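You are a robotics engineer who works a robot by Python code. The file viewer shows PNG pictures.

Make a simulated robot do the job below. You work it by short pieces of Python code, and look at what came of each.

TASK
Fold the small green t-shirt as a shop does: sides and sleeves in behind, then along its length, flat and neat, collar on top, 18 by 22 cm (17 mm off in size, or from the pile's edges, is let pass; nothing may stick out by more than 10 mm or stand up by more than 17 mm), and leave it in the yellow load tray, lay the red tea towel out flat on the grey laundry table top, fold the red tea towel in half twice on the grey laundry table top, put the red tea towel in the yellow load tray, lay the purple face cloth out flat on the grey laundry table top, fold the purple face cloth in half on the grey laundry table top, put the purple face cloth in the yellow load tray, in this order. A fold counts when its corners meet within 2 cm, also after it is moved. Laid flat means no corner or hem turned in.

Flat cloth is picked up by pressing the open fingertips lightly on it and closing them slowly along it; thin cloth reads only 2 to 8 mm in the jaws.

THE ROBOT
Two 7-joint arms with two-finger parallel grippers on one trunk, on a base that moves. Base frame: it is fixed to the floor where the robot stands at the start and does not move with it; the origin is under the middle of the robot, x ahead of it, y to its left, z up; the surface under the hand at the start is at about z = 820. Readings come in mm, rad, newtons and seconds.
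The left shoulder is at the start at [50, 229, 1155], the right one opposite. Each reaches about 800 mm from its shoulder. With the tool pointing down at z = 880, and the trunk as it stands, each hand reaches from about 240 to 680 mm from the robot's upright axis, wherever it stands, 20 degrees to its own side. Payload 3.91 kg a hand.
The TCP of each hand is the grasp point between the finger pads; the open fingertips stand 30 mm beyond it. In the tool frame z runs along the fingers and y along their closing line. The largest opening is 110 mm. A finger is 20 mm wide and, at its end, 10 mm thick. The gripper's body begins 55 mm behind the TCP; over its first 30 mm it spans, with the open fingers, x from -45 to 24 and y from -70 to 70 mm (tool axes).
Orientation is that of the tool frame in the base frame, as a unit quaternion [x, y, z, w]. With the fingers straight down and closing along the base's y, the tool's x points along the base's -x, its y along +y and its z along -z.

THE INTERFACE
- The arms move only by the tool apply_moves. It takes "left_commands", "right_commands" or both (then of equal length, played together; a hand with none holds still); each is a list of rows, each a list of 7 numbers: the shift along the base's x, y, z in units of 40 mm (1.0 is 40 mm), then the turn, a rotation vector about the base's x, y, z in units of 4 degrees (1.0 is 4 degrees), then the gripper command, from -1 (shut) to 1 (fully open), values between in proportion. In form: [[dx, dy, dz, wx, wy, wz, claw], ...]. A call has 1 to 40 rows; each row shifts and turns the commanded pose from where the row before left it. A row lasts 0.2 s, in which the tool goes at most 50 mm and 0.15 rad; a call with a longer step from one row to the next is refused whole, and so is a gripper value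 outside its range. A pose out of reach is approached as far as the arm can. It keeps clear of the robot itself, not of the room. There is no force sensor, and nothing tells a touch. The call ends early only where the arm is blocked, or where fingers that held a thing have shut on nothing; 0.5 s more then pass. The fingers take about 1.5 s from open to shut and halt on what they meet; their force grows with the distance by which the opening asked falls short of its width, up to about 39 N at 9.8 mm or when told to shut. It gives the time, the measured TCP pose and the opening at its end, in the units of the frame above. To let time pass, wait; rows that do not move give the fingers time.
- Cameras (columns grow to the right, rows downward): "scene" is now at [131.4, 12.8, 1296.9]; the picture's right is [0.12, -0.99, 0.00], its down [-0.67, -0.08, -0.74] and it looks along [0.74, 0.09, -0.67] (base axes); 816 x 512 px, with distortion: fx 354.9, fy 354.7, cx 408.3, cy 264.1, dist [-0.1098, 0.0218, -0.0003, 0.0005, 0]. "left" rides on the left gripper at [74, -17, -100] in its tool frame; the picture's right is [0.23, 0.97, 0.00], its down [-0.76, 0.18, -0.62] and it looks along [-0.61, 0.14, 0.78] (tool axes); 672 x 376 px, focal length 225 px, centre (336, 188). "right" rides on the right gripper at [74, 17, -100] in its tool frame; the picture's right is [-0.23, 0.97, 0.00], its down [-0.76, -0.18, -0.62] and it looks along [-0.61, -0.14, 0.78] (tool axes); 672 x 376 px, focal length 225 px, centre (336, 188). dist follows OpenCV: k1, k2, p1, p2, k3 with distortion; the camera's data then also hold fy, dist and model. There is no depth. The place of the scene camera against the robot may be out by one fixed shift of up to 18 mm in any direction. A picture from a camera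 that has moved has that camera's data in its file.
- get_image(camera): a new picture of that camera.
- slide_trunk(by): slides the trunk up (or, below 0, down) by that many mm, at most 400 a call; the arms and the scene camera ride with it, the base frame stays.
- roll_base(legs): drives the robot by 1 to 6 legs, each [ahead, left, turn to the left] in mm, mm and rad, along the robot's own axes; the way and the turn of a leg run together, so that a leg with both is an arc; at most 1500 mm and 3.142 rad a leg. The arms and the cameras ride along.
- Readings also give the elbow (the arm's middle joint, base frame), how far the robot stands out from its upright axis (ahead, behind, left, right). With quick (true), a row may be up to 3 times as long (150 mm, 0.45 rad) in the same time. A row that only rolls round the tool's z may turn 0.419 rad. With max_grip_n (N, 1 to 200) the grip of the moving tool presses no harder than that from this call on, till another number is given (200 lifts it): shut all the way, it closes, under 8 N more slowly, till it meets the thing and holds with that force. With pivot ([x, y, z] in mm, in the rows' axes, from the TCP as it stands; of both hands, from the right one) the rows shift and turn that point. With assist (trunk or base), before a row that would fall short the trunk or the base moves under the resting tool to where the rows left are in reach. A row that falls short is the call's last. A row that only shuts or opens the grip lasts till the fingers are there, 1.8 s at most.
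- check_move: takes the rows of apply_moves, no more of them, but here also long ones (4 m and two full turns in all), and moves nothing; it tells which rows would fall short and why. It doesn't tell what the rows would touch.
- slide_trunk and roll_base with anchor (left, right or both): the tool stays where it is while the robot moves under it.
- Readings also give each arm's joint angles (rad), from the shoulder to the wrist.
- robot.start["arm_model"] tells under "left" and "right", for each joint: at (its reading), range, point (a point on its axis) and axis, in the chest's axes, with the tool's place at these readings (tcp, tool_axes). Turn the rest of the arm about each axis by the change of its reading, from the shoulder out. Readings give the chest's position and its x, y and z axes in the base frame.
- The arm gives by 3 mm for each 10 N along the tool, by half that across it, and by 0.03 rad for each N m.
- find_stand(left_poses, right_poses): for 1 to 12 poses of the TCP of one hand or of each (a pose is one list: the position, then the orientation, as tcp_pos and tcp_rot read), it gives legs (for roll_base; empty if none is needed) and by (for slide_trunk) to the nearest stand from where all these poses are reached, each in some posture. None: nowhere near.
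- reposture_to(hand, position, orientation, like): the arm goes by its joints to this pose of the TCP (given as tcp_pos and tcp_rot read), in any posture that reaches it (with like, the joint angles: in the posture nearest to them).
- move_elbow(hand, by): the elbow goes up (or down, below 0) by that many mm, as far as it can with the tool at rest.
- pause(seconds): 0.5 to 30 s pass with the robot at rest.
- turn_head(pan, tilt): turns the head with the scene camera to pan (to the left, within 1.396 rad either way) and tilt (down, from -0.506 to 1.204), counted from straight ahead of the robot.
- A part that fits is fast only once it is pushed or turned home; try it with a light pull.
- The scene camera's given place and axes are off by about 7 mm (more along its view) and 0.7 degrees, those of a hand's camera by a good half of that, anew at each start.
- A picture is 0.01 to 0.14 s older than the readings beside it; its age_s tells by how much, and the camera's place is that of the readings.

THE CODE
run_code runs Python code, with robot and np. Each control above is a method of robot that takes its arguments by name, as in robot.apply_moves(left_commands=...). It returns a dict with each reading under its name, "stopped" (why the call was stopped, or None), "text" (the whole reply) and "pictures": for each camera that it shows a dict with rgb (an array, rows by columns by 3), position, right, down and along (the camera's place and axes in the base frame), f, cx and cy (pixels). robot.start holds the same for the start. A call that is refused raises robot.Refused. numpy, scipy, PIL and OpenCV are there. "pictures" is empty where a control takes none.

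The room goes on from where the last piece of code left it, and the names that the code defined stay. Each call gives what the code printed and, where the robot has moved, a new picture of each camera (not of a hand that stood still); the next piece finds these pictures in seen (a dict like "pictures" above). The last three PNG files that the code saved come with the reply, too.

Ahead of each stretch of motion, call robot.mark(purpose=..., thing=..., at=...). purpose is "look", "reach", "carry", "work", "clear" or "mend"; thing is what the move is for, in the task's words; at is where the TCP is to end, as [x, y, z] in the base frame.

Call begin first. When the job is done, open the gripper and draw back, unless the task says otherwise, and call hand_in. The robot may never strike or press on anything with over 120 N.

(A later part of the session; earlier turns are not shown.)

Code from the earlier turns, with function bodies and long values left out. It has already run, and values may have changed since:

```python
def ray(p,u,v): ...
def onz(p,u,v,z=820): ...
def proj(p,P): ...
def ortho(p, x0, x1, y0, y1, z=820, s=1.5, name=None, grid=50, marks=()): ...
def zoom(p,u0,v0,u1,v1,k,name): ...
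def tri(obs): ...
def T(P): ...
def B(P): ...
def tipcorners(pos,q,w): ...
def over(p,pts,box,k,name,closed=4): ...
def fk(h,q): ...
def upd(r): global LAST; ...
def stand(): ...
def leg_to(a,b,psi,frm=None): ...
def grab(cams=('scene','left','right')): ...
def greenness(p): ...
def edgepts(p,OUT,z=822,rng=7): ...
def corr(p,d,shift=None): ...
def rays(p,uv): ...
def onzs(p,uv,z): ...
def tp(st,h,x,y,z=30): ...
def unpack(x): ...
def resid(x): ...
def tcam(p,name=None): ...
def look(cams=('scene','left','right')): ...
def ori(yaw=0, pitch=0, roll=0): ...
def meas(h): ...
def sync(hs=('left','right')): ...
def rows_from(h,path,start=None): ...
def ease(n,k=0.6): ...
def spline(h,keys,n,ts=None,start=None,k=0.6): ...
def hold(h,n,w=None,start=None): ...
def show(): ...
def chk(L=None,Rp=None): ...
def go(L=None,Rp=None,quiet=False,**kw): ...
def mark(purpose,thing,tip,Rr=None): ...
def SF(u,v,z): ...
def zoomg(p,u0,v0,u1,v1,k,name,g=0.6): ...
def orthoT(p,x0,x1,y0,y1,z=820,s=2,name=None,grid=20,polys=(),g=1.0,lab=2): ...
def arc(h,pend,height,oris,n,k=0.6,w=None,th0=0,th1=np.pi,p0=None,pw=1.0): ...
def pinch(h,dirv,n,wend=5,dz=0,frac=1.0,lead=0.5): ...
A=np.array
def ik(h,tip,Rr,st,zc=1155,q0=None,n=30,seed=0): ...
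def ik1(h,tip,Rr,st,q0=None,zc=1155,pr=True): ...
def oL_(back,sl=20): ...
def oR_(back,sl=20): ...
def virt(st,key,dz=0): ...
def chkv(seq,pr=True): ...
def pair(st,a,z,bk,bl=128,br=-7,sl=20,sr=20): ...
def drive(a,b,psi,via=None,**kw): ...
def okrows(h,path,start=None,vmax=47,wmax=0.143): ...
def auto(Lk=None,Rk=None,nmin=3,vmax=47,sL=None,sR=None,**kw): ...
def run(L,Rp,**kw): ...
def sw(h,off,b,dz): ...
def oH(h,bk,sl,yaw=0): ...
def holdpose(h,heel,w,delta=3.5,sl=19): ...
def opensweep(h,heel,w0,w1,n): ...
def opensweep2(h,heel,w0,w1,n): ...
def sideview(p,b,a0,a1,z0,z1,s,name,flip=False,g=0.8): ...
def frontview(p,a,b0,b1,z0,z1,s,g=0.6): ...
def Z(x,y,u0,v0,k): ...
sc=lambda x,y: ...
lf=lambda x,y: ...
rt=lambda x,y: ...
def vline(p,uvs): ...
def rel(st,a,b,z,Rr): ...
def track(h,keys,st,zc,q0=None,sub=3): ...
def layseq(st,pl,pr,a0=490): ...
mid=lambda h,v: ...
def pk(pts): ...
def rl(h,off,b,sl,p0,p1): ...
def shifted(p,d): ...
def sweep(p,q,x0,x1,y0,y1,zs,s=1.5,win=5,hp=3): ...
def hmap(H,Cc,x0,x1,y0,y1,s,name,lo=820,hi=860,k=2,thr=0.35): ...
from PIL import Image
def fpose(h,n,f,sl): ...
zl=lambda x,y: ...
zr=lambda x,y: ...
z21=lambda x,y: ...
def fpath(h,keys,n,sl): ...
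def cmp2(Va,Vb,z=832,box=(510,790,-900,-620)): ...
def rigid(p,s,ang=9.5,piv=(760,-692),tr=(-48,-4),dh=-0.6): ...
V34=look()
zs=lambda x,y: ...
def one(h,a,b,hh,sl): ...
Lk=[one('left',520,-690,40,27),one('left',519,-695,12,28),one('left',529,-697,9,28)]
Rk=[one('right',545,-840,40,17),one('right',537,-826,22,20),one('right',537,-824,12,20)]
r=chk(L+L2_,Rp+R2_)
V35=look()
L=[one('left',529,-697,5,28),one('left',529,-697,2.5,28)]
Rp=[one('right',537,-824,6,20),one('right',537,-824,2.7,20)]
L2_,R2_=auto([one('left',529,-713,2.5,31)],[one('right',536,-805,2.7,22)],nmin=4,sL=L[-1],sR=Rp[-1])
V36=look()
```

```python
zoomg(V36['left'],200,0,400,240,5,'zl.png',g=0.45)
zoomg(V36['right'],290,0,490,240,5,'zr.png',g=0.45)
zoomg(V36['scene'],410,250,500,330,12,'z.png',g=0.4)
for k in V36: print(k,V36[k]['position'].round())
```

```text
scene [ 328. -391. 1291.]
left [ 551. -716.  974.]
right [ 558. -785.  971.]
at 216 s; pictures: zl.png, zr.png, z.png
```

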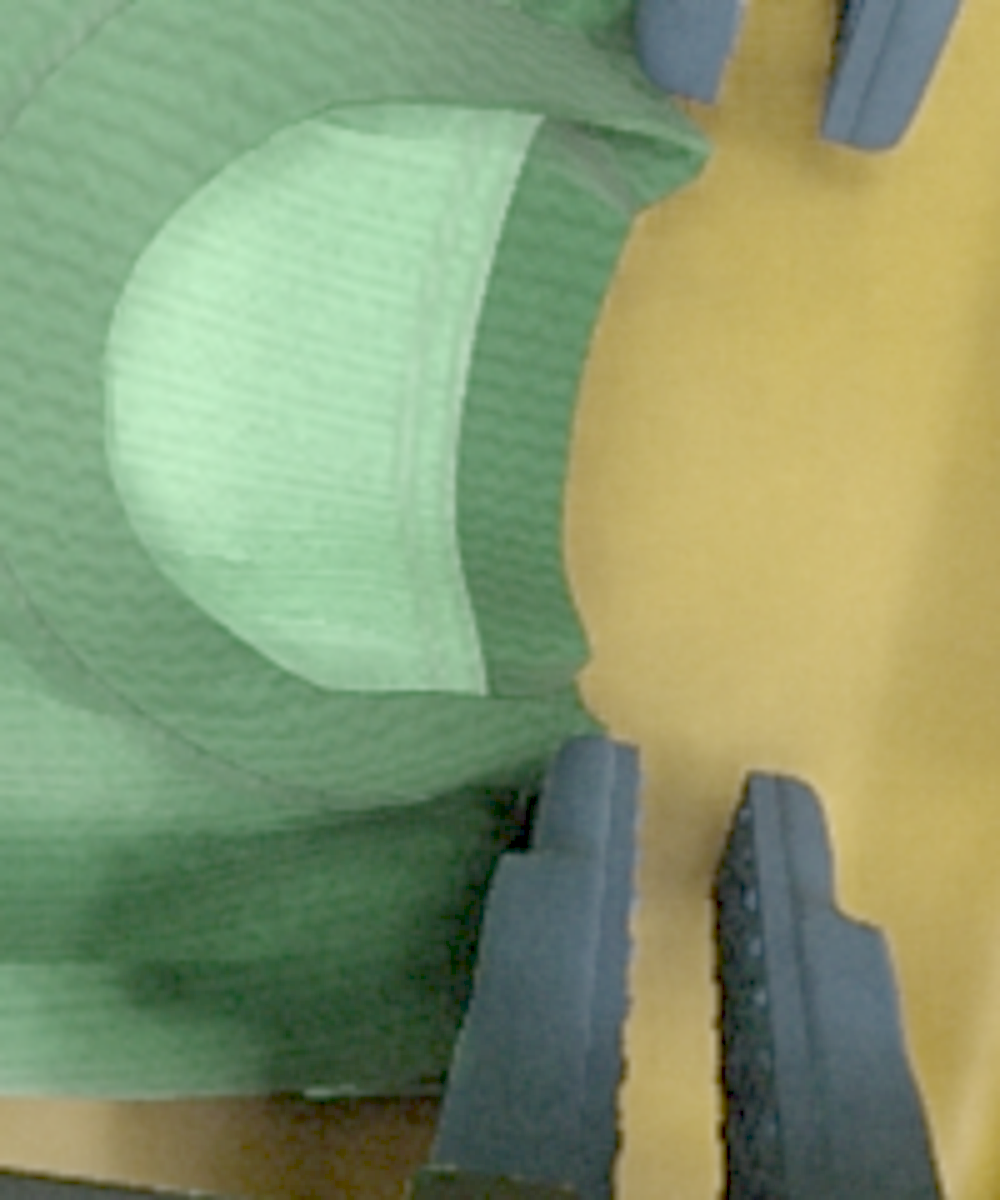

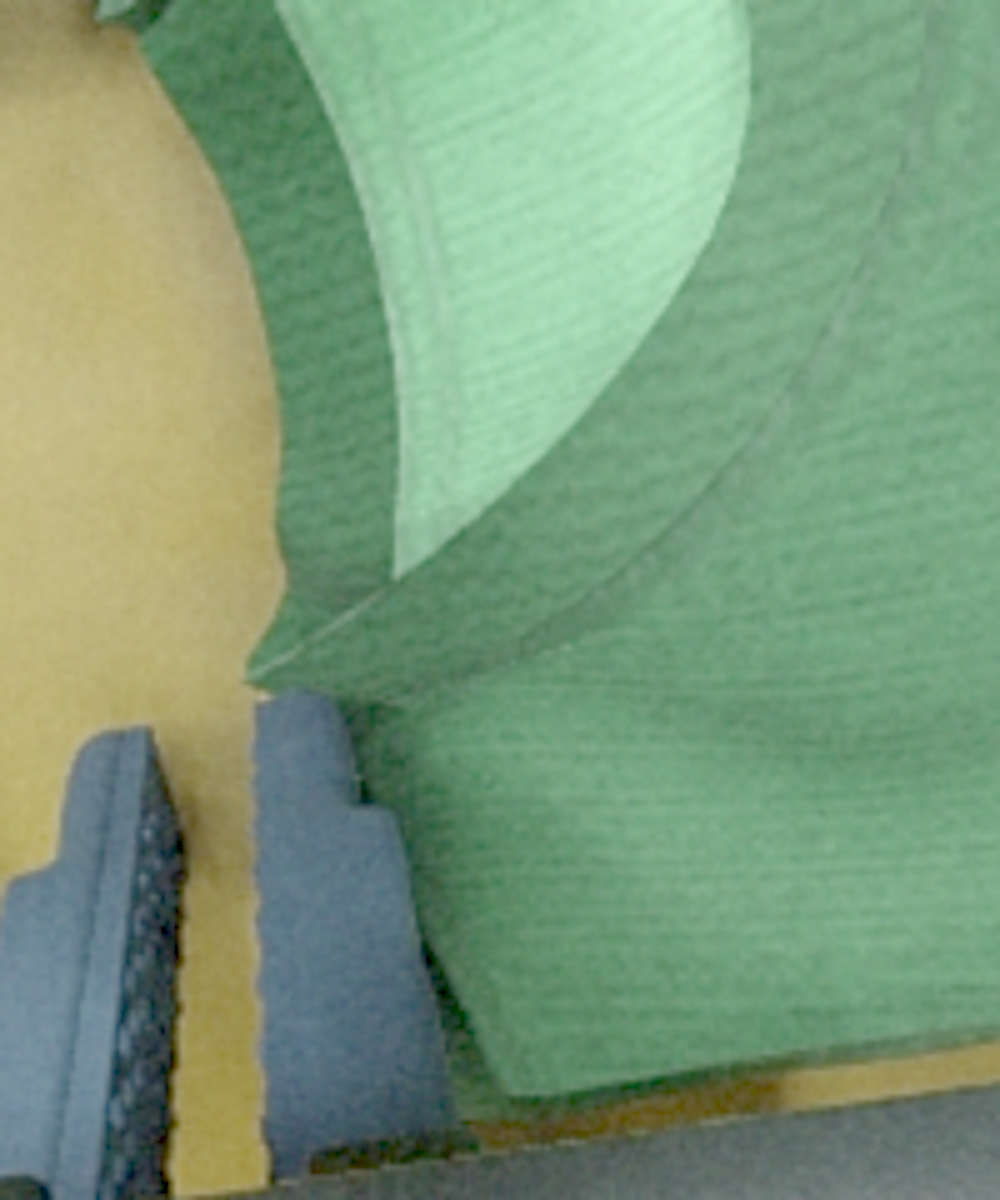

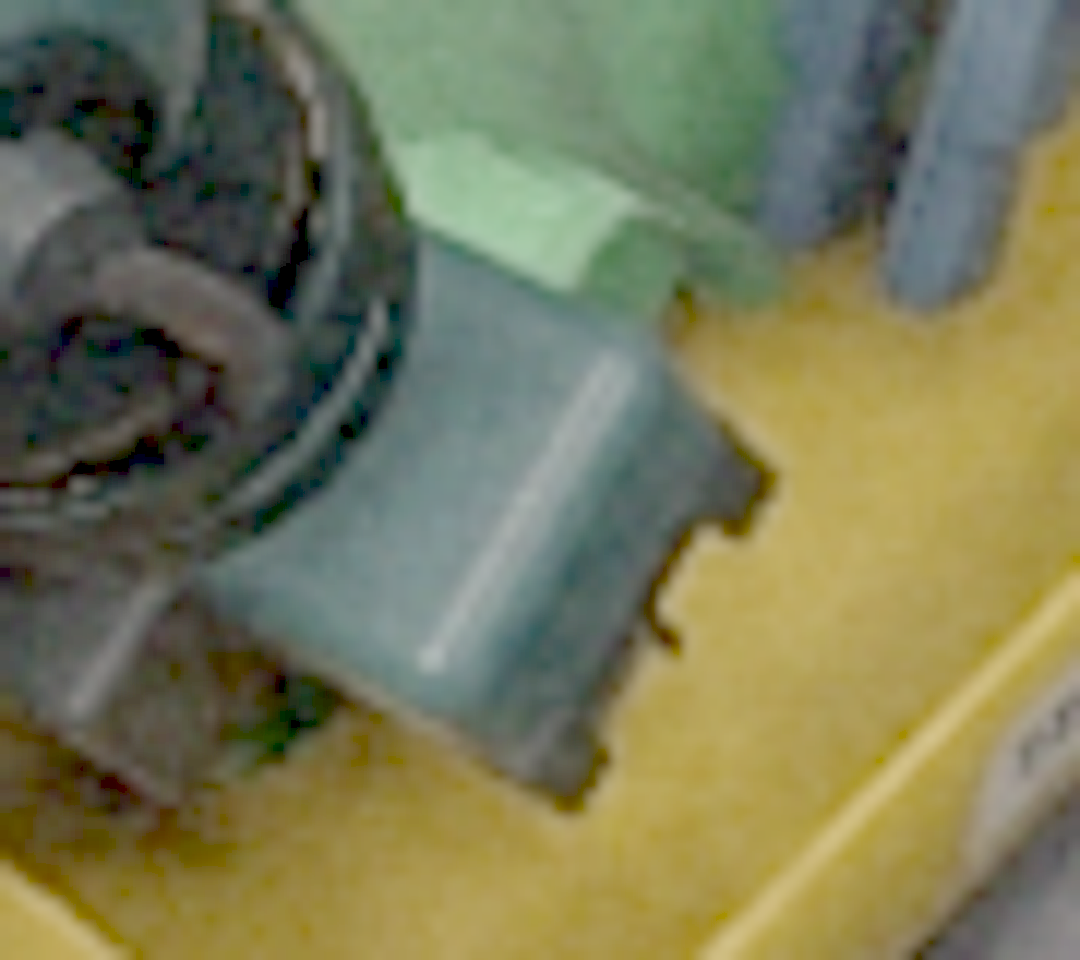

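```python
print(onz(V36['scene'],*Z(225,775,410,250,12),828))
L,Rp=auto([one('left',529,-726,2.5,33)],[one('right',535,-788,2.7,25)],nmin=4)
run(L,Rp)
V37=look()
Image.fromarray(np.hstack([orthoT(V37[c],470,790,-940,-600,z=830,s=1.9,g=0.7) for c in('left','right','scene')])).save('o.png')
zoomg(V37['scene'],410,250,500,330,12,'z.png',g=0.4)
```

```text
[ 533.2 -664.9  828. ]
every row is in reach
left tip [ 518.  -725.6  831.9] err [0.  0.4 0.2] rot err 0.3 w 12.2 elbow [ 571. -309. 1043.] q [1.15, -0.33, -1.55, 1.05, -1.99, 0.93, 0.19]
right tip [ 524.3 -787.2  833.5] err [ 0.3  0.8 -0.4] rot err 0.4 w 11.5 elbow [ 253. -819. 1033.] q [0.74, 0.98, -0.71, 1.38, -1.6, 1.76, -1.64]
t 217.5 stand [240.965, -306.908, -0.344] chest z 1159.9
at 218 s; pictures: scene, right, left, o.png, z.png
```

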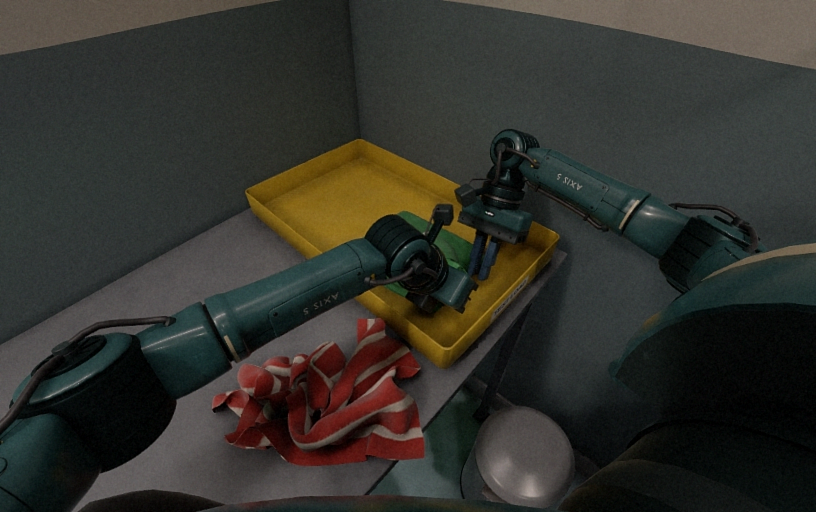

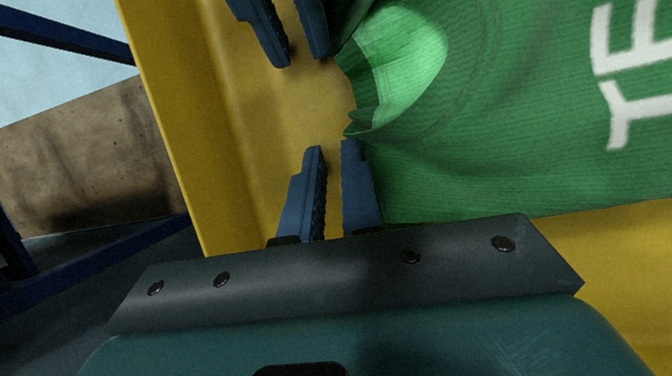

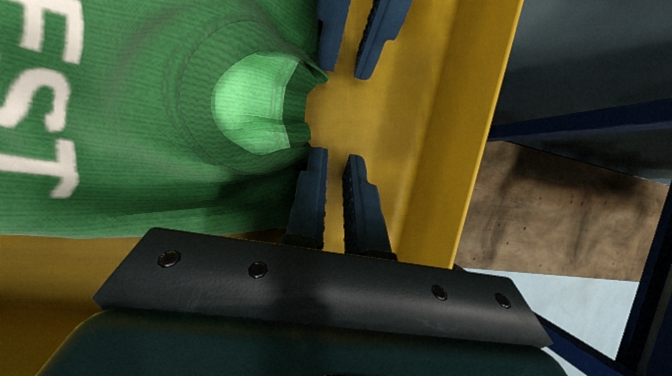

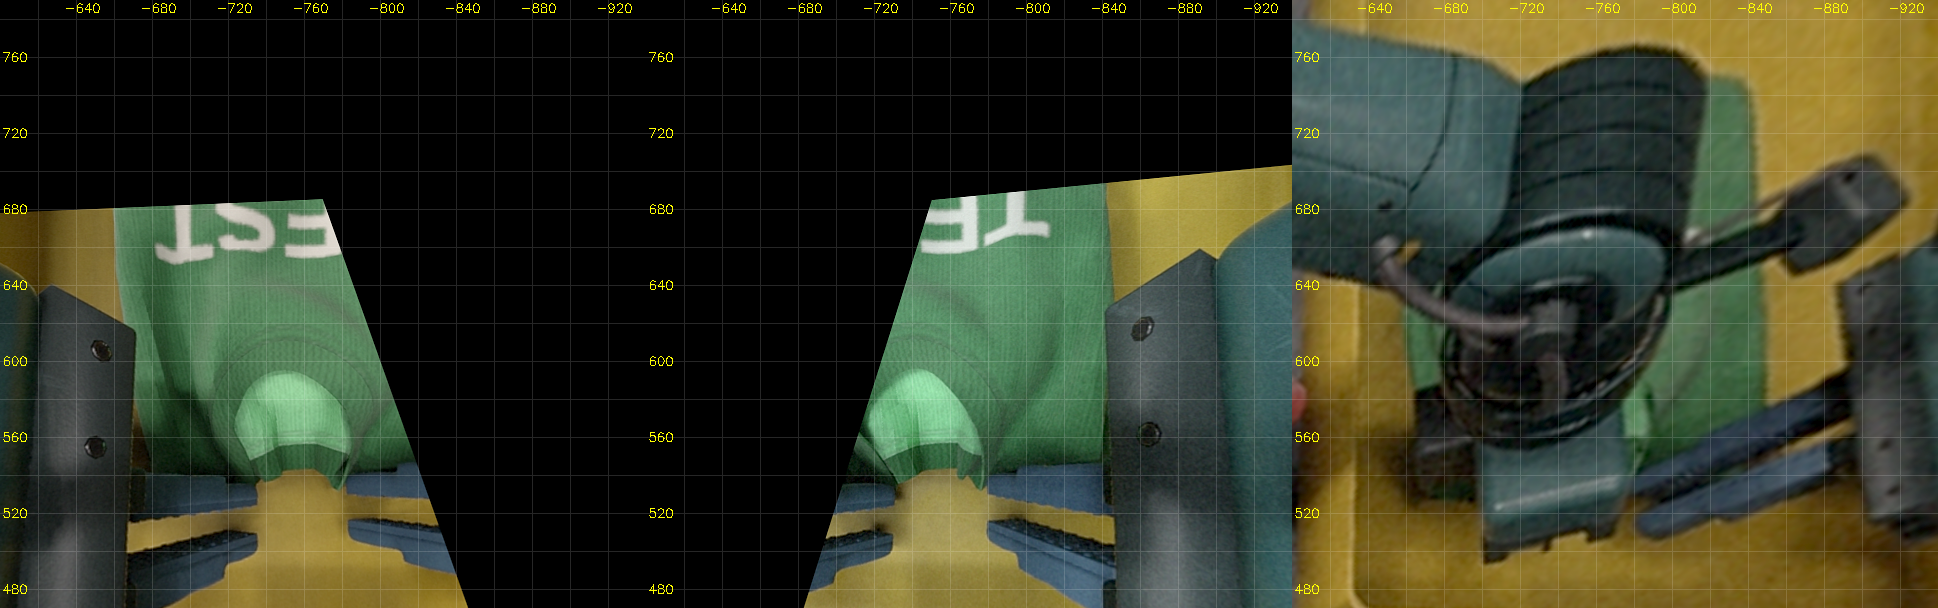

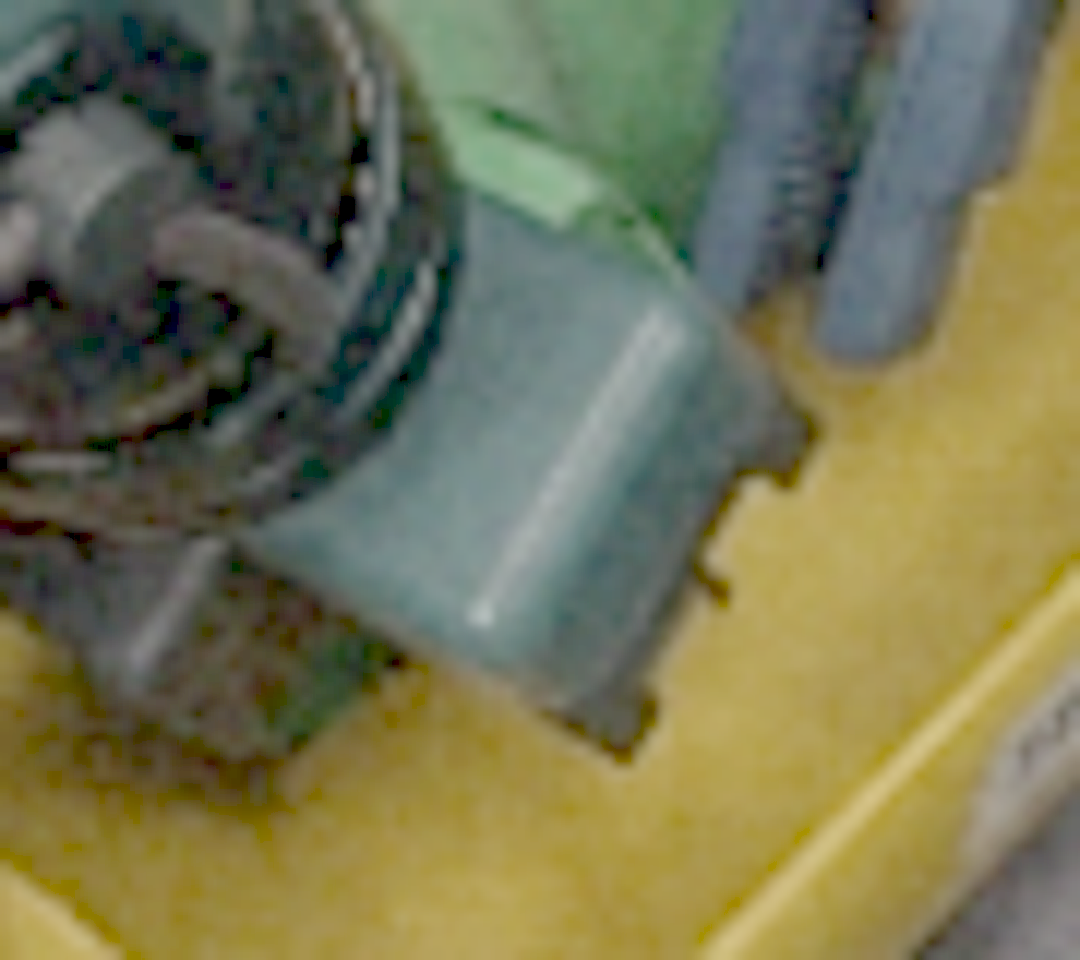

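```python
Lk=[one('left',524,-724,12,33),one('left',520,-700,40,31),one('left',556,-668,60,28)];Rk=[one('right',530,-789,12,25),one('right',528,-815,40,21),one('right',572,-852,58,14)]
L,Rp=auto(Lk,Rk,nmin=8)
run(L,Rp)
V38=look()
Image.fromarray(np.hstack([orthoT(V38[c],470,790,-940,-600,z=830,s=1.9,g=0.7) for c in('left','right','scene')])).save('o.png')
zoomg(V38['scene'],380,200,510,330,8,'z.png',g=0.5)
```

```text
every row is in reach
left tip [ 544.4 -667.2  888.9] err [-0.6  0.8  0.4] rot err 0.2 w 12.2 elbow [ 614. -267. 1067.] q [1.25, -0.15, -1.46, 1.33, -1.92, 1.14, 0.25]
right tip [ 560.2 -850.6  886.9] err [-0.8  1.4 -0.5] rot err 0.1 w 11.5 elbow [ 296. -823. 1067.] q [1.02, 0.92, -0.84, 1.2, -1.75, 1.86, -1.72]
t 219.7 stand [240.965, -306.908, -0.344] chest z 1159.7
at 220 s; pictures: scene, right, left, o.png, z.png
```

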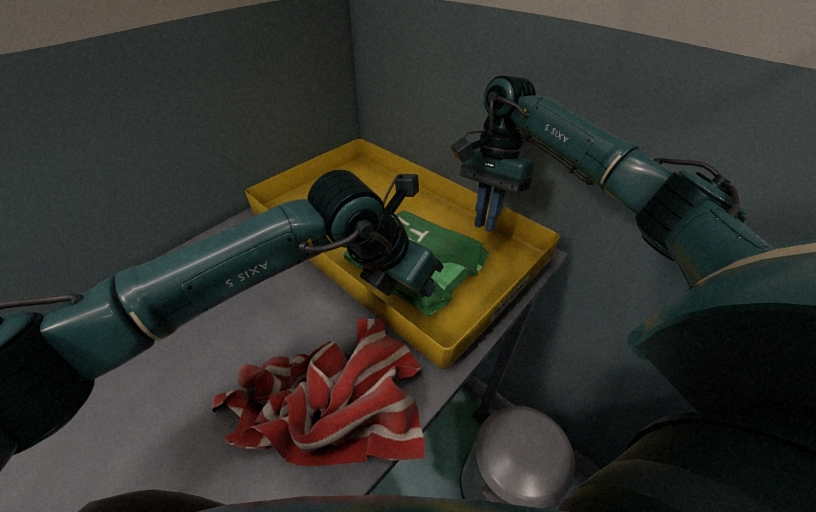

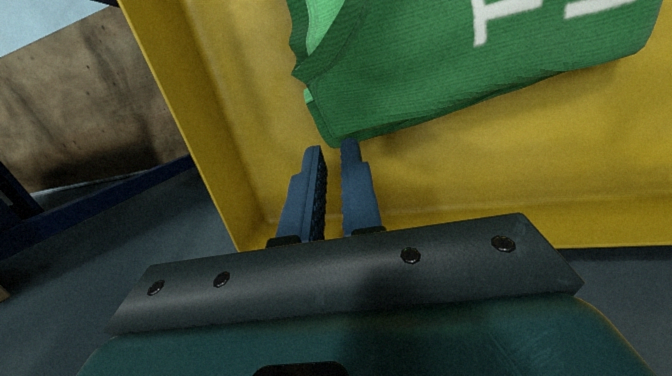

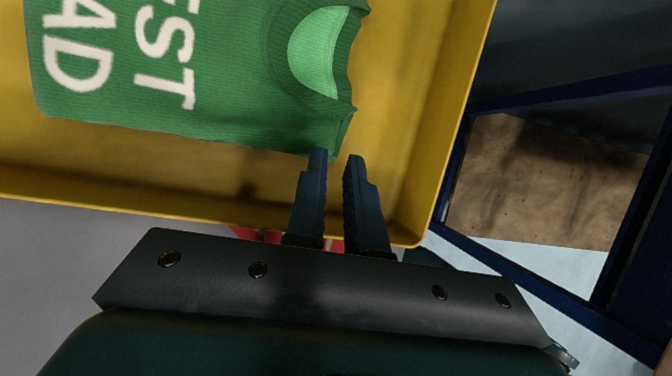

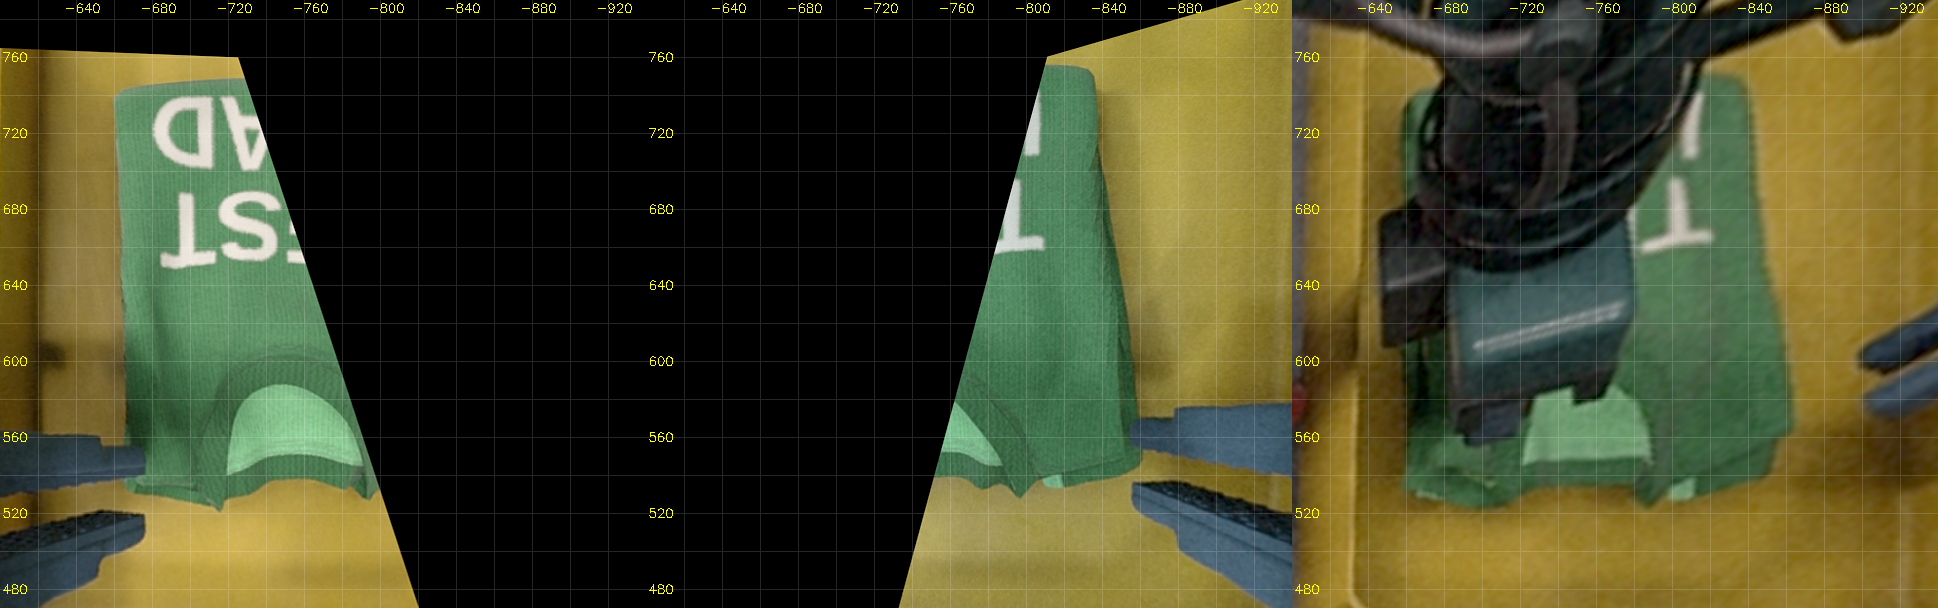

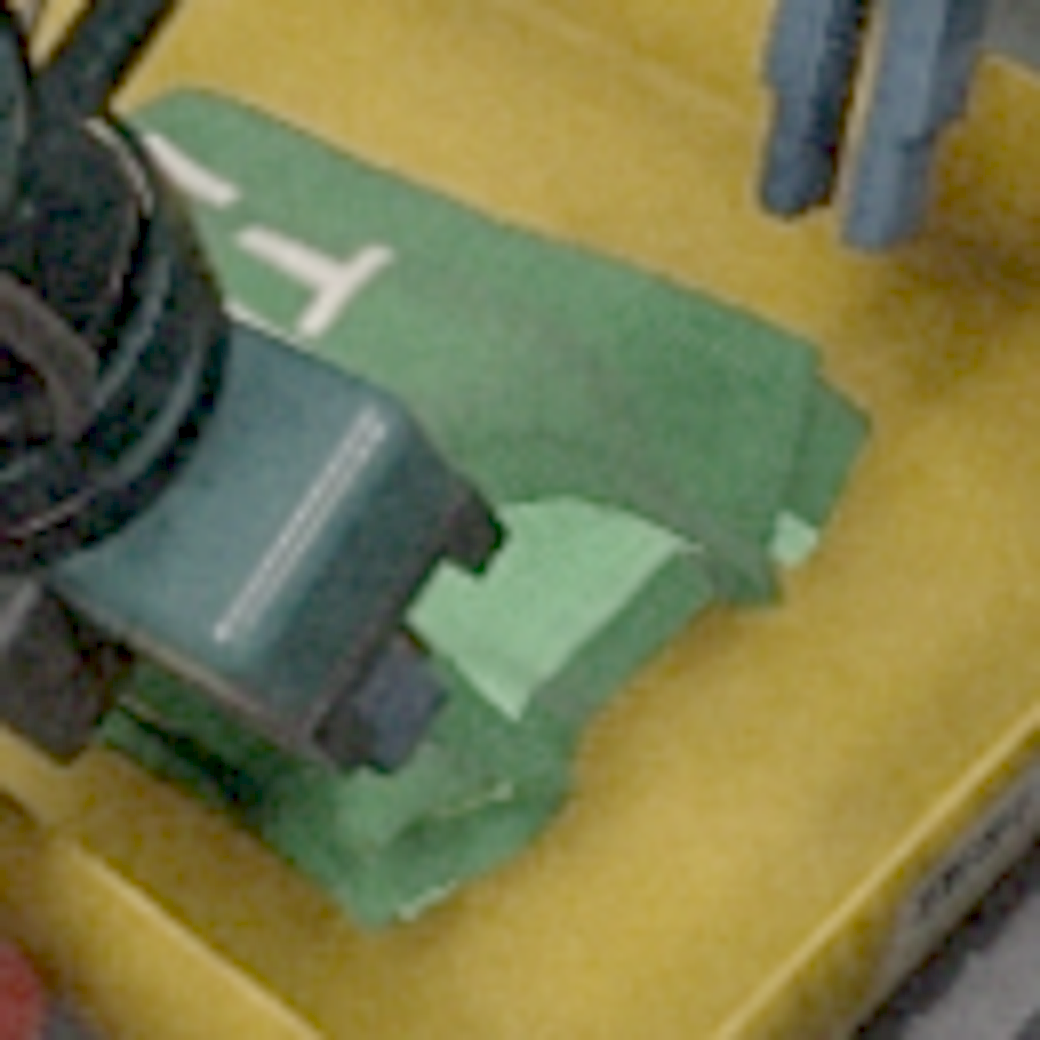

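```python
zoomg(V38['left'],250,0,410,180,6,'zl.png',g=0.45)
zoomg(V38['right'],260,0,420,170,6,'zr.png',g=0.45)
zoomg(V38['scene'],405,235,495,325,12,'z.png',g=0.45)
```

```text
at 220 s; pictures: zl.png, zr.png, z.png
```

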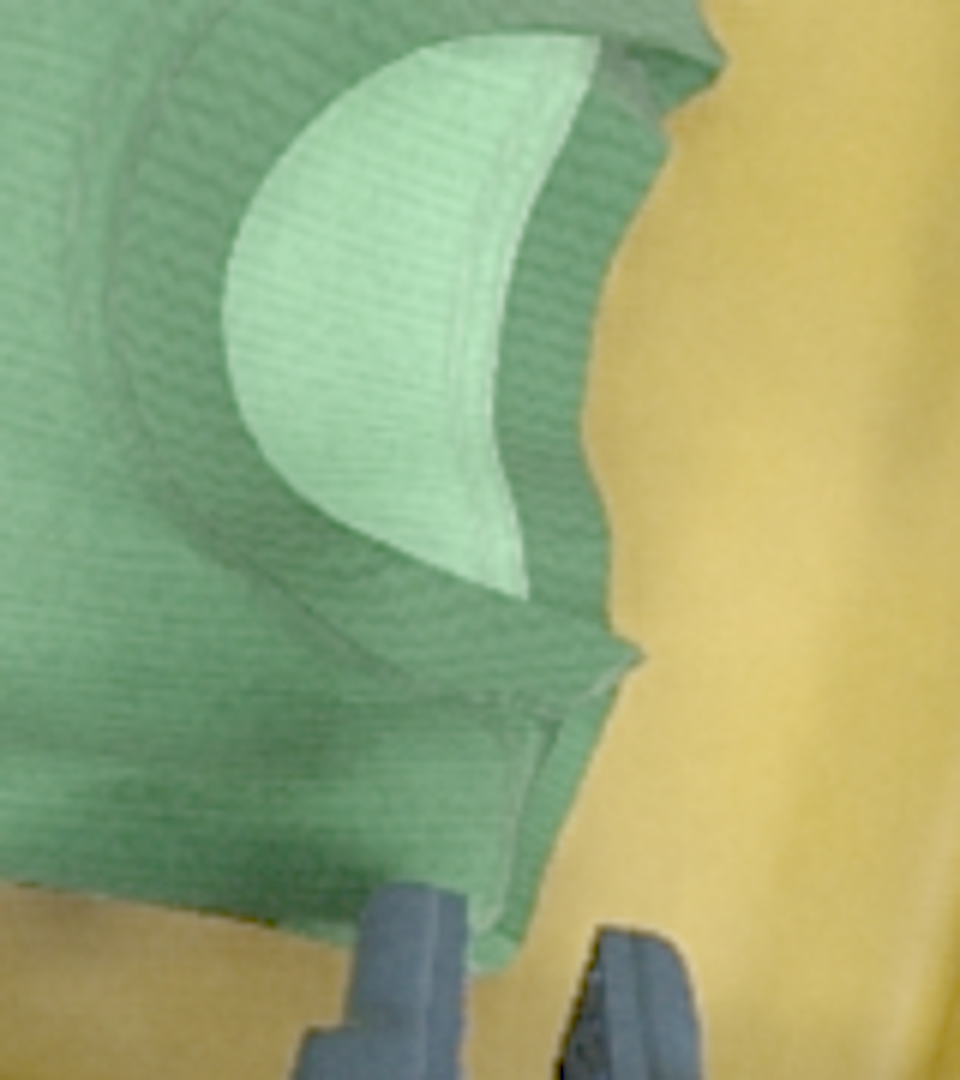

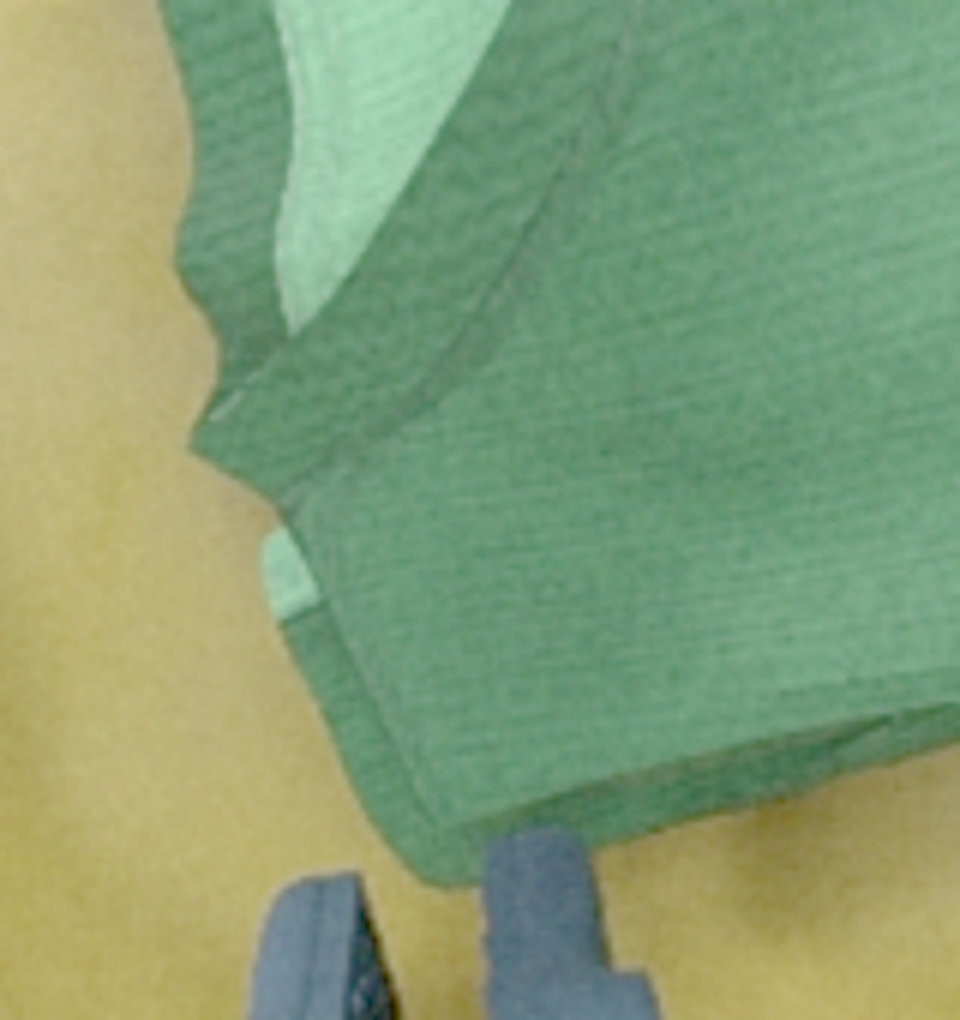

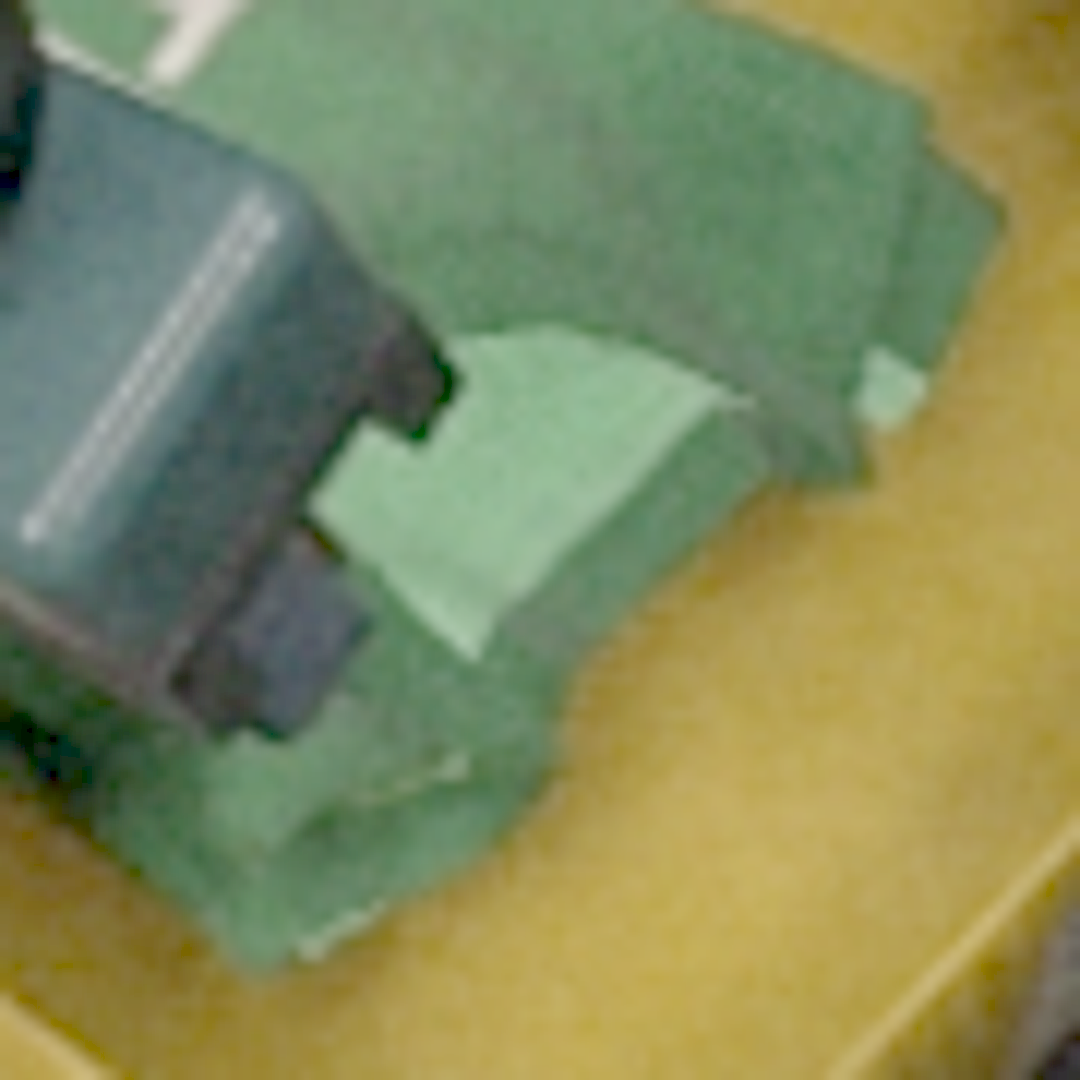

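```python
zl=lambda x,y:(V38['left'],*Z(x,y,250,0,6));zr=lambda x,y:(V38['right'],*Z(x,y,260,0,6));zs=lambda x,y:(V38['scene'],*Z(x,y,405,235,12))
for nm,o in [('neckR lr',[zl(727,62),zr(190,445)]),('neckR rs',[zr(190,445),zs(872,485)]),('neckR ls',[zl(727,62),zs(872,485)]),('hemR',[zr(430,885),zs(1005,220)]),('shR',[zr(440,828),zs(930,110)]),('hemL',[zl(500,970),zs(250,975)]),('shL',[zl(488,930),zs(250,870)]),('neckL',[zl(646,657),zs(555,760)]),('flapR',[zr(278,620),zs(925,390)])]:
    X,e=tri(o);print(nm,X.round(1),e)
for z in(826,830): print(onz(*zl(500,970),z).round(1),onz(*zr(430,885),z).round(1),onz(*zs(250,975),z).round(1),onz(*zs(1005,220),z).round(1))
```

```text
neckR lr [ 526.7 -795.9  826.1] [array([-0.5, -0. ]), array([-0.5,  0.2])]
neckR rs [ 526.1 -795.1  821.5] [array([ 0.4, -0.6]), array([ 0.3, -0. ])]
neckR ls [ 526.1 -796.4  822. ] [array([-1.4,  2.2]), array([ 0.8, -0.6])]
hemR [ 544.4 -861.7  818.1] [array([ 0.8, -1.2]), array([ 0.7, -0.2])]
shR [ 554.2 -847.6  845.4] [array([ 1. , -1.4]), array([ 0.7, -0.2])]
hemL [ 534.2 -663.7  824.3] [array([-2.6,  1.8]), array([ 1.9, -0.2])]
shL [ 539.9 -669.7  836.7] [array([-2.9,  2. ]), array([ 1.9, -0.3])]
neckL [ 523.4 -713.3  834.2] [array([-1.6,  1.4]), array([ 1. , -0.4])]
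flapR [ 531.8 -819.2  819.8] [array([ 0.8, -1.1]), array([ 0.6, -0.1])]
[ 532.5 -665.9  826. ] [ 545.3 -860.7  826. ] [ 535.4 -660.3  826. ] [ 541.4 -852.6  826. ]
[ 533.4 -666.2  830. ] [ 546.3 -859.7  830. ] [ 533.6 -658.   830. ] [ 539.6 -848.6  830. ]
at 220 s; pictures: none, as the robot has not moved
```

```python
dv=A([0.42,-0.907])
def two(a,b,hi,ho,l=53):
    lh=np.sqrt(l*l-(ho-hi)**2);return fpose('right',(a,b,hi+5*abs(ho-hi)/l),(a+dv[0]*lh,b+dv[1]*lh,ho+5*abs(ho-hi)/l),0)
pinL=lambda hh:fpose('left',(548,-686,hh),(578,-686,hh+1),26)
Lk=[pinL(35),pinL(9)];Rk=[two(536,-828,45,55),two(533,-825,12,26)]
L,Rp=auto(Lk,Rk,nmin=8);print(len(L))
L2_,R2_=auto([pinL(7.5),pinL(7.5),pinL(7.5)],[two(533,-825,2,16),two(531,-795,2,16),two(531,-795,2,4.5)],nmin=9,sL=L[-1],sR=Rp[-1],ts=[0.3,0.7,1])
r=chk(L+L2_,Rp+R2_)
mark('mend','small green t-shirt',Rk[-1][0],Rk[-1][1])
if 'every row' in r['text']: go(L,Rp)
V39=look()
Image.fromarray(np.hstack([orthoT(V39[c],470,690,-900,-630,z=830,s=2.4,g=0.7) for c in('left','right','scene')])).save('o.png')
zoomg(V39['scene'],400,220,510,330,9,'z.png',g=0.45)
```

```text
14
every row is in reach
left tip [ 562.6 -685.8  836.8] err [-0.4  0.2  0.4] rot err 0.3 w 18.1 elbow [ 594. -292. 1060.] q [1.23, -0.25, -1.58, 1.15, -2.03, 1.07, 0.21]
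right tip [ 543.3 -846.4  845.1] err [-0.4  1.7 -0.9] rot err 0.2 w 41.8 elbow [ 221. -831. 1057.] q [0.73, 1.12, -0.84, 1.79, -2.17, 1.53, -0.24]
t 223.3 stand [240.965, -306.908, -0.344] chest z 1159.7
at 223 s; pictures: scene, right, left, o.png, z.png
```

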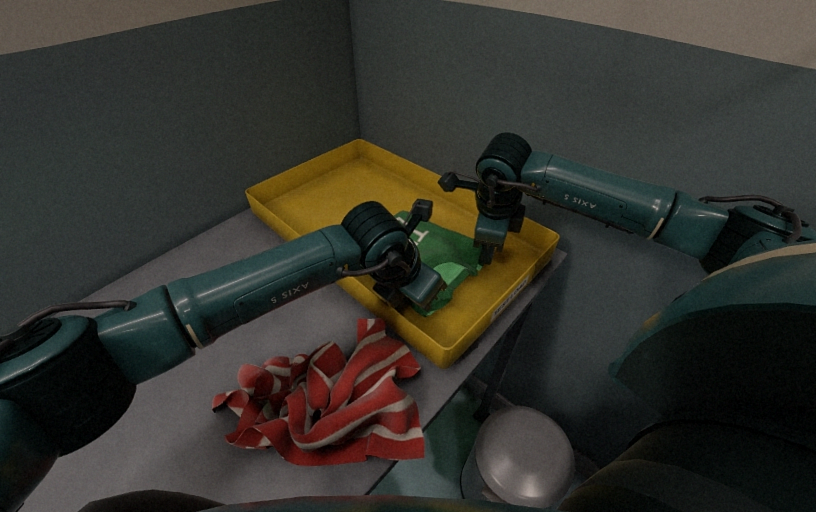

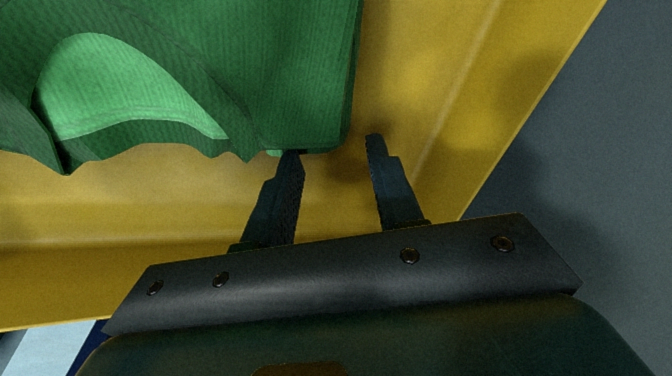

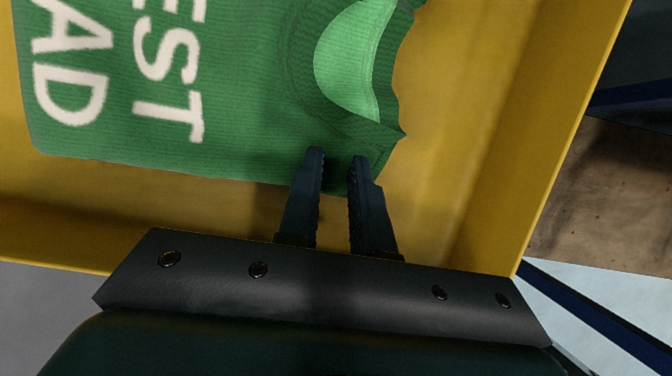

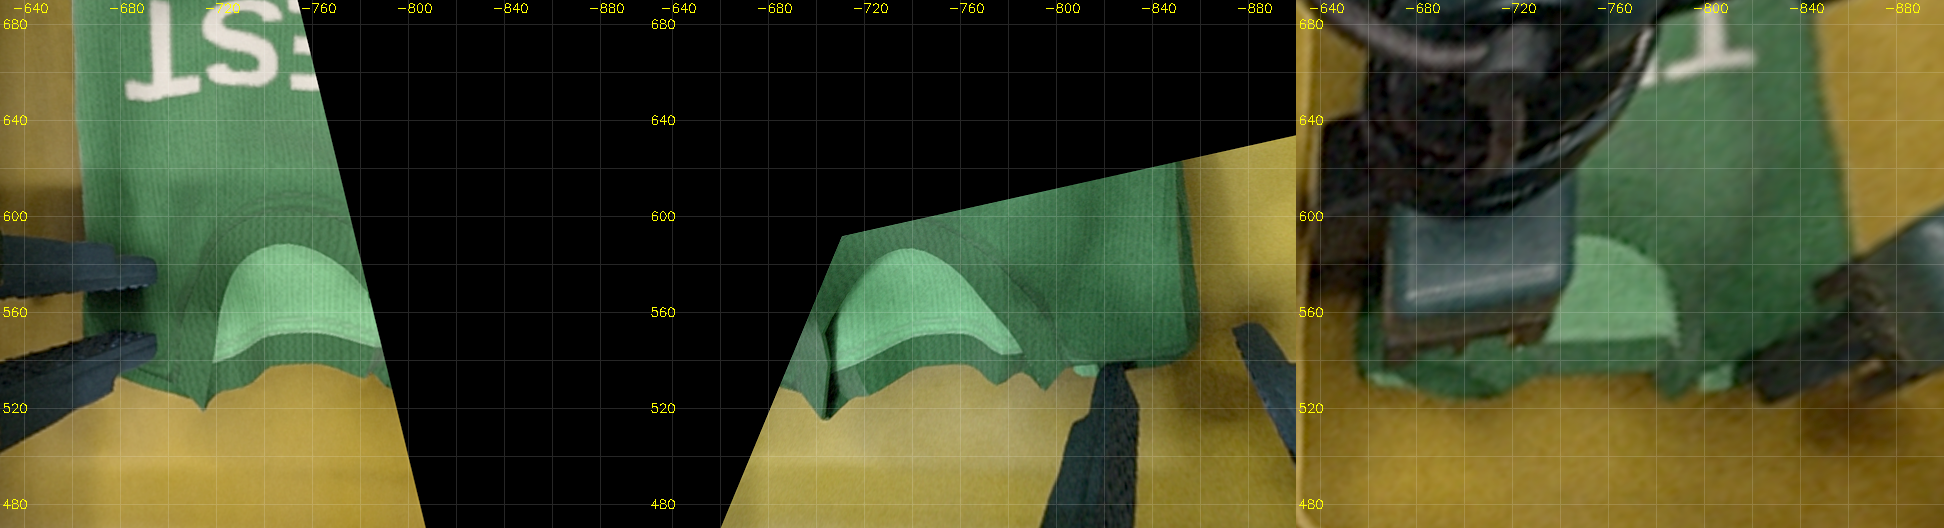

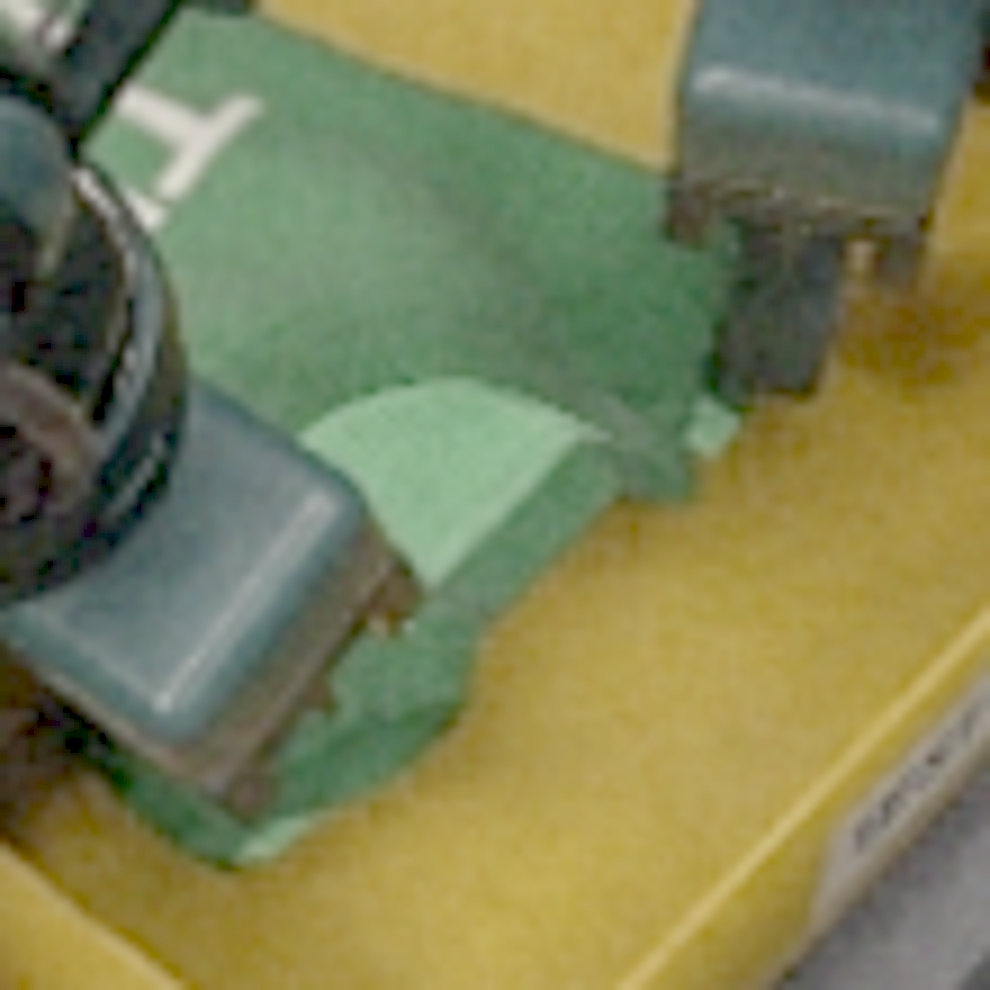

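```python
L=[pinL(8),pinL(7.3)];Rp=[two(533,-824,6,20),two(533,-824,2.2,16.2)]
run(L,Rp)
L2_,R2_=auto([pinL(7.3)],[two(531,-795,2.2,16.2)],nmin=5)
run(L2_,R2_)
V40=look()
Image.fromarray(np.hstack([orthoT(V40[c],470,690,-900,-630,z=830,s=2.4,g=0.7) for c in('left','right','scene')])).save('o.png')
zoomg(V40['scene'],400,220,510,330,9,'z.png',g=0.45)
```

```text
every row is in reach
left tip [ 562.4 -685.6  835.3] err [-0.6  0.4  0.6] rot err 0.4 w 18.1 elbow [ 593. -292. 1059.] q [1.22, -0.25, -1.58, 1.15, -2.04, 1.06, 0.21]
right tip [ 543.5 -845.8  836.8] err [-0.2  1.4  0.6] rot err 0.2 w 41.8 elbow [ 221. -830. 1055.] q [0.72, 1.11, -0.84, 1.78, -2.18, 1.51, -0.24]
t 224.2 stand [240.965, -306.908, -0.344] chest z 1159.7
every row is in reach
left tip [ 562.6 -685.3  835. ] err [-0.4  0.7  0.4] rot err 0.5 w 18.1 elbow [ 594. -291. 1058.] q [1.22, -0.25, -1.58, 1.16, -2.04, 1.06, 0.21]
right tip [ 541.  -816.6  836.8] err [-0.7  1.6  0.5] rot err 0.3 w 41.8 elbow [ 224. -829. 1050.] q [0.71, 1.09, -0.86, 1.86, -2.2, 1.55, -0.15]
t 225.8 stand [240.965, -306.908, -0.344] chest z 1159.7
at 226 s; pictures: scene, right, o.png, z.png
```

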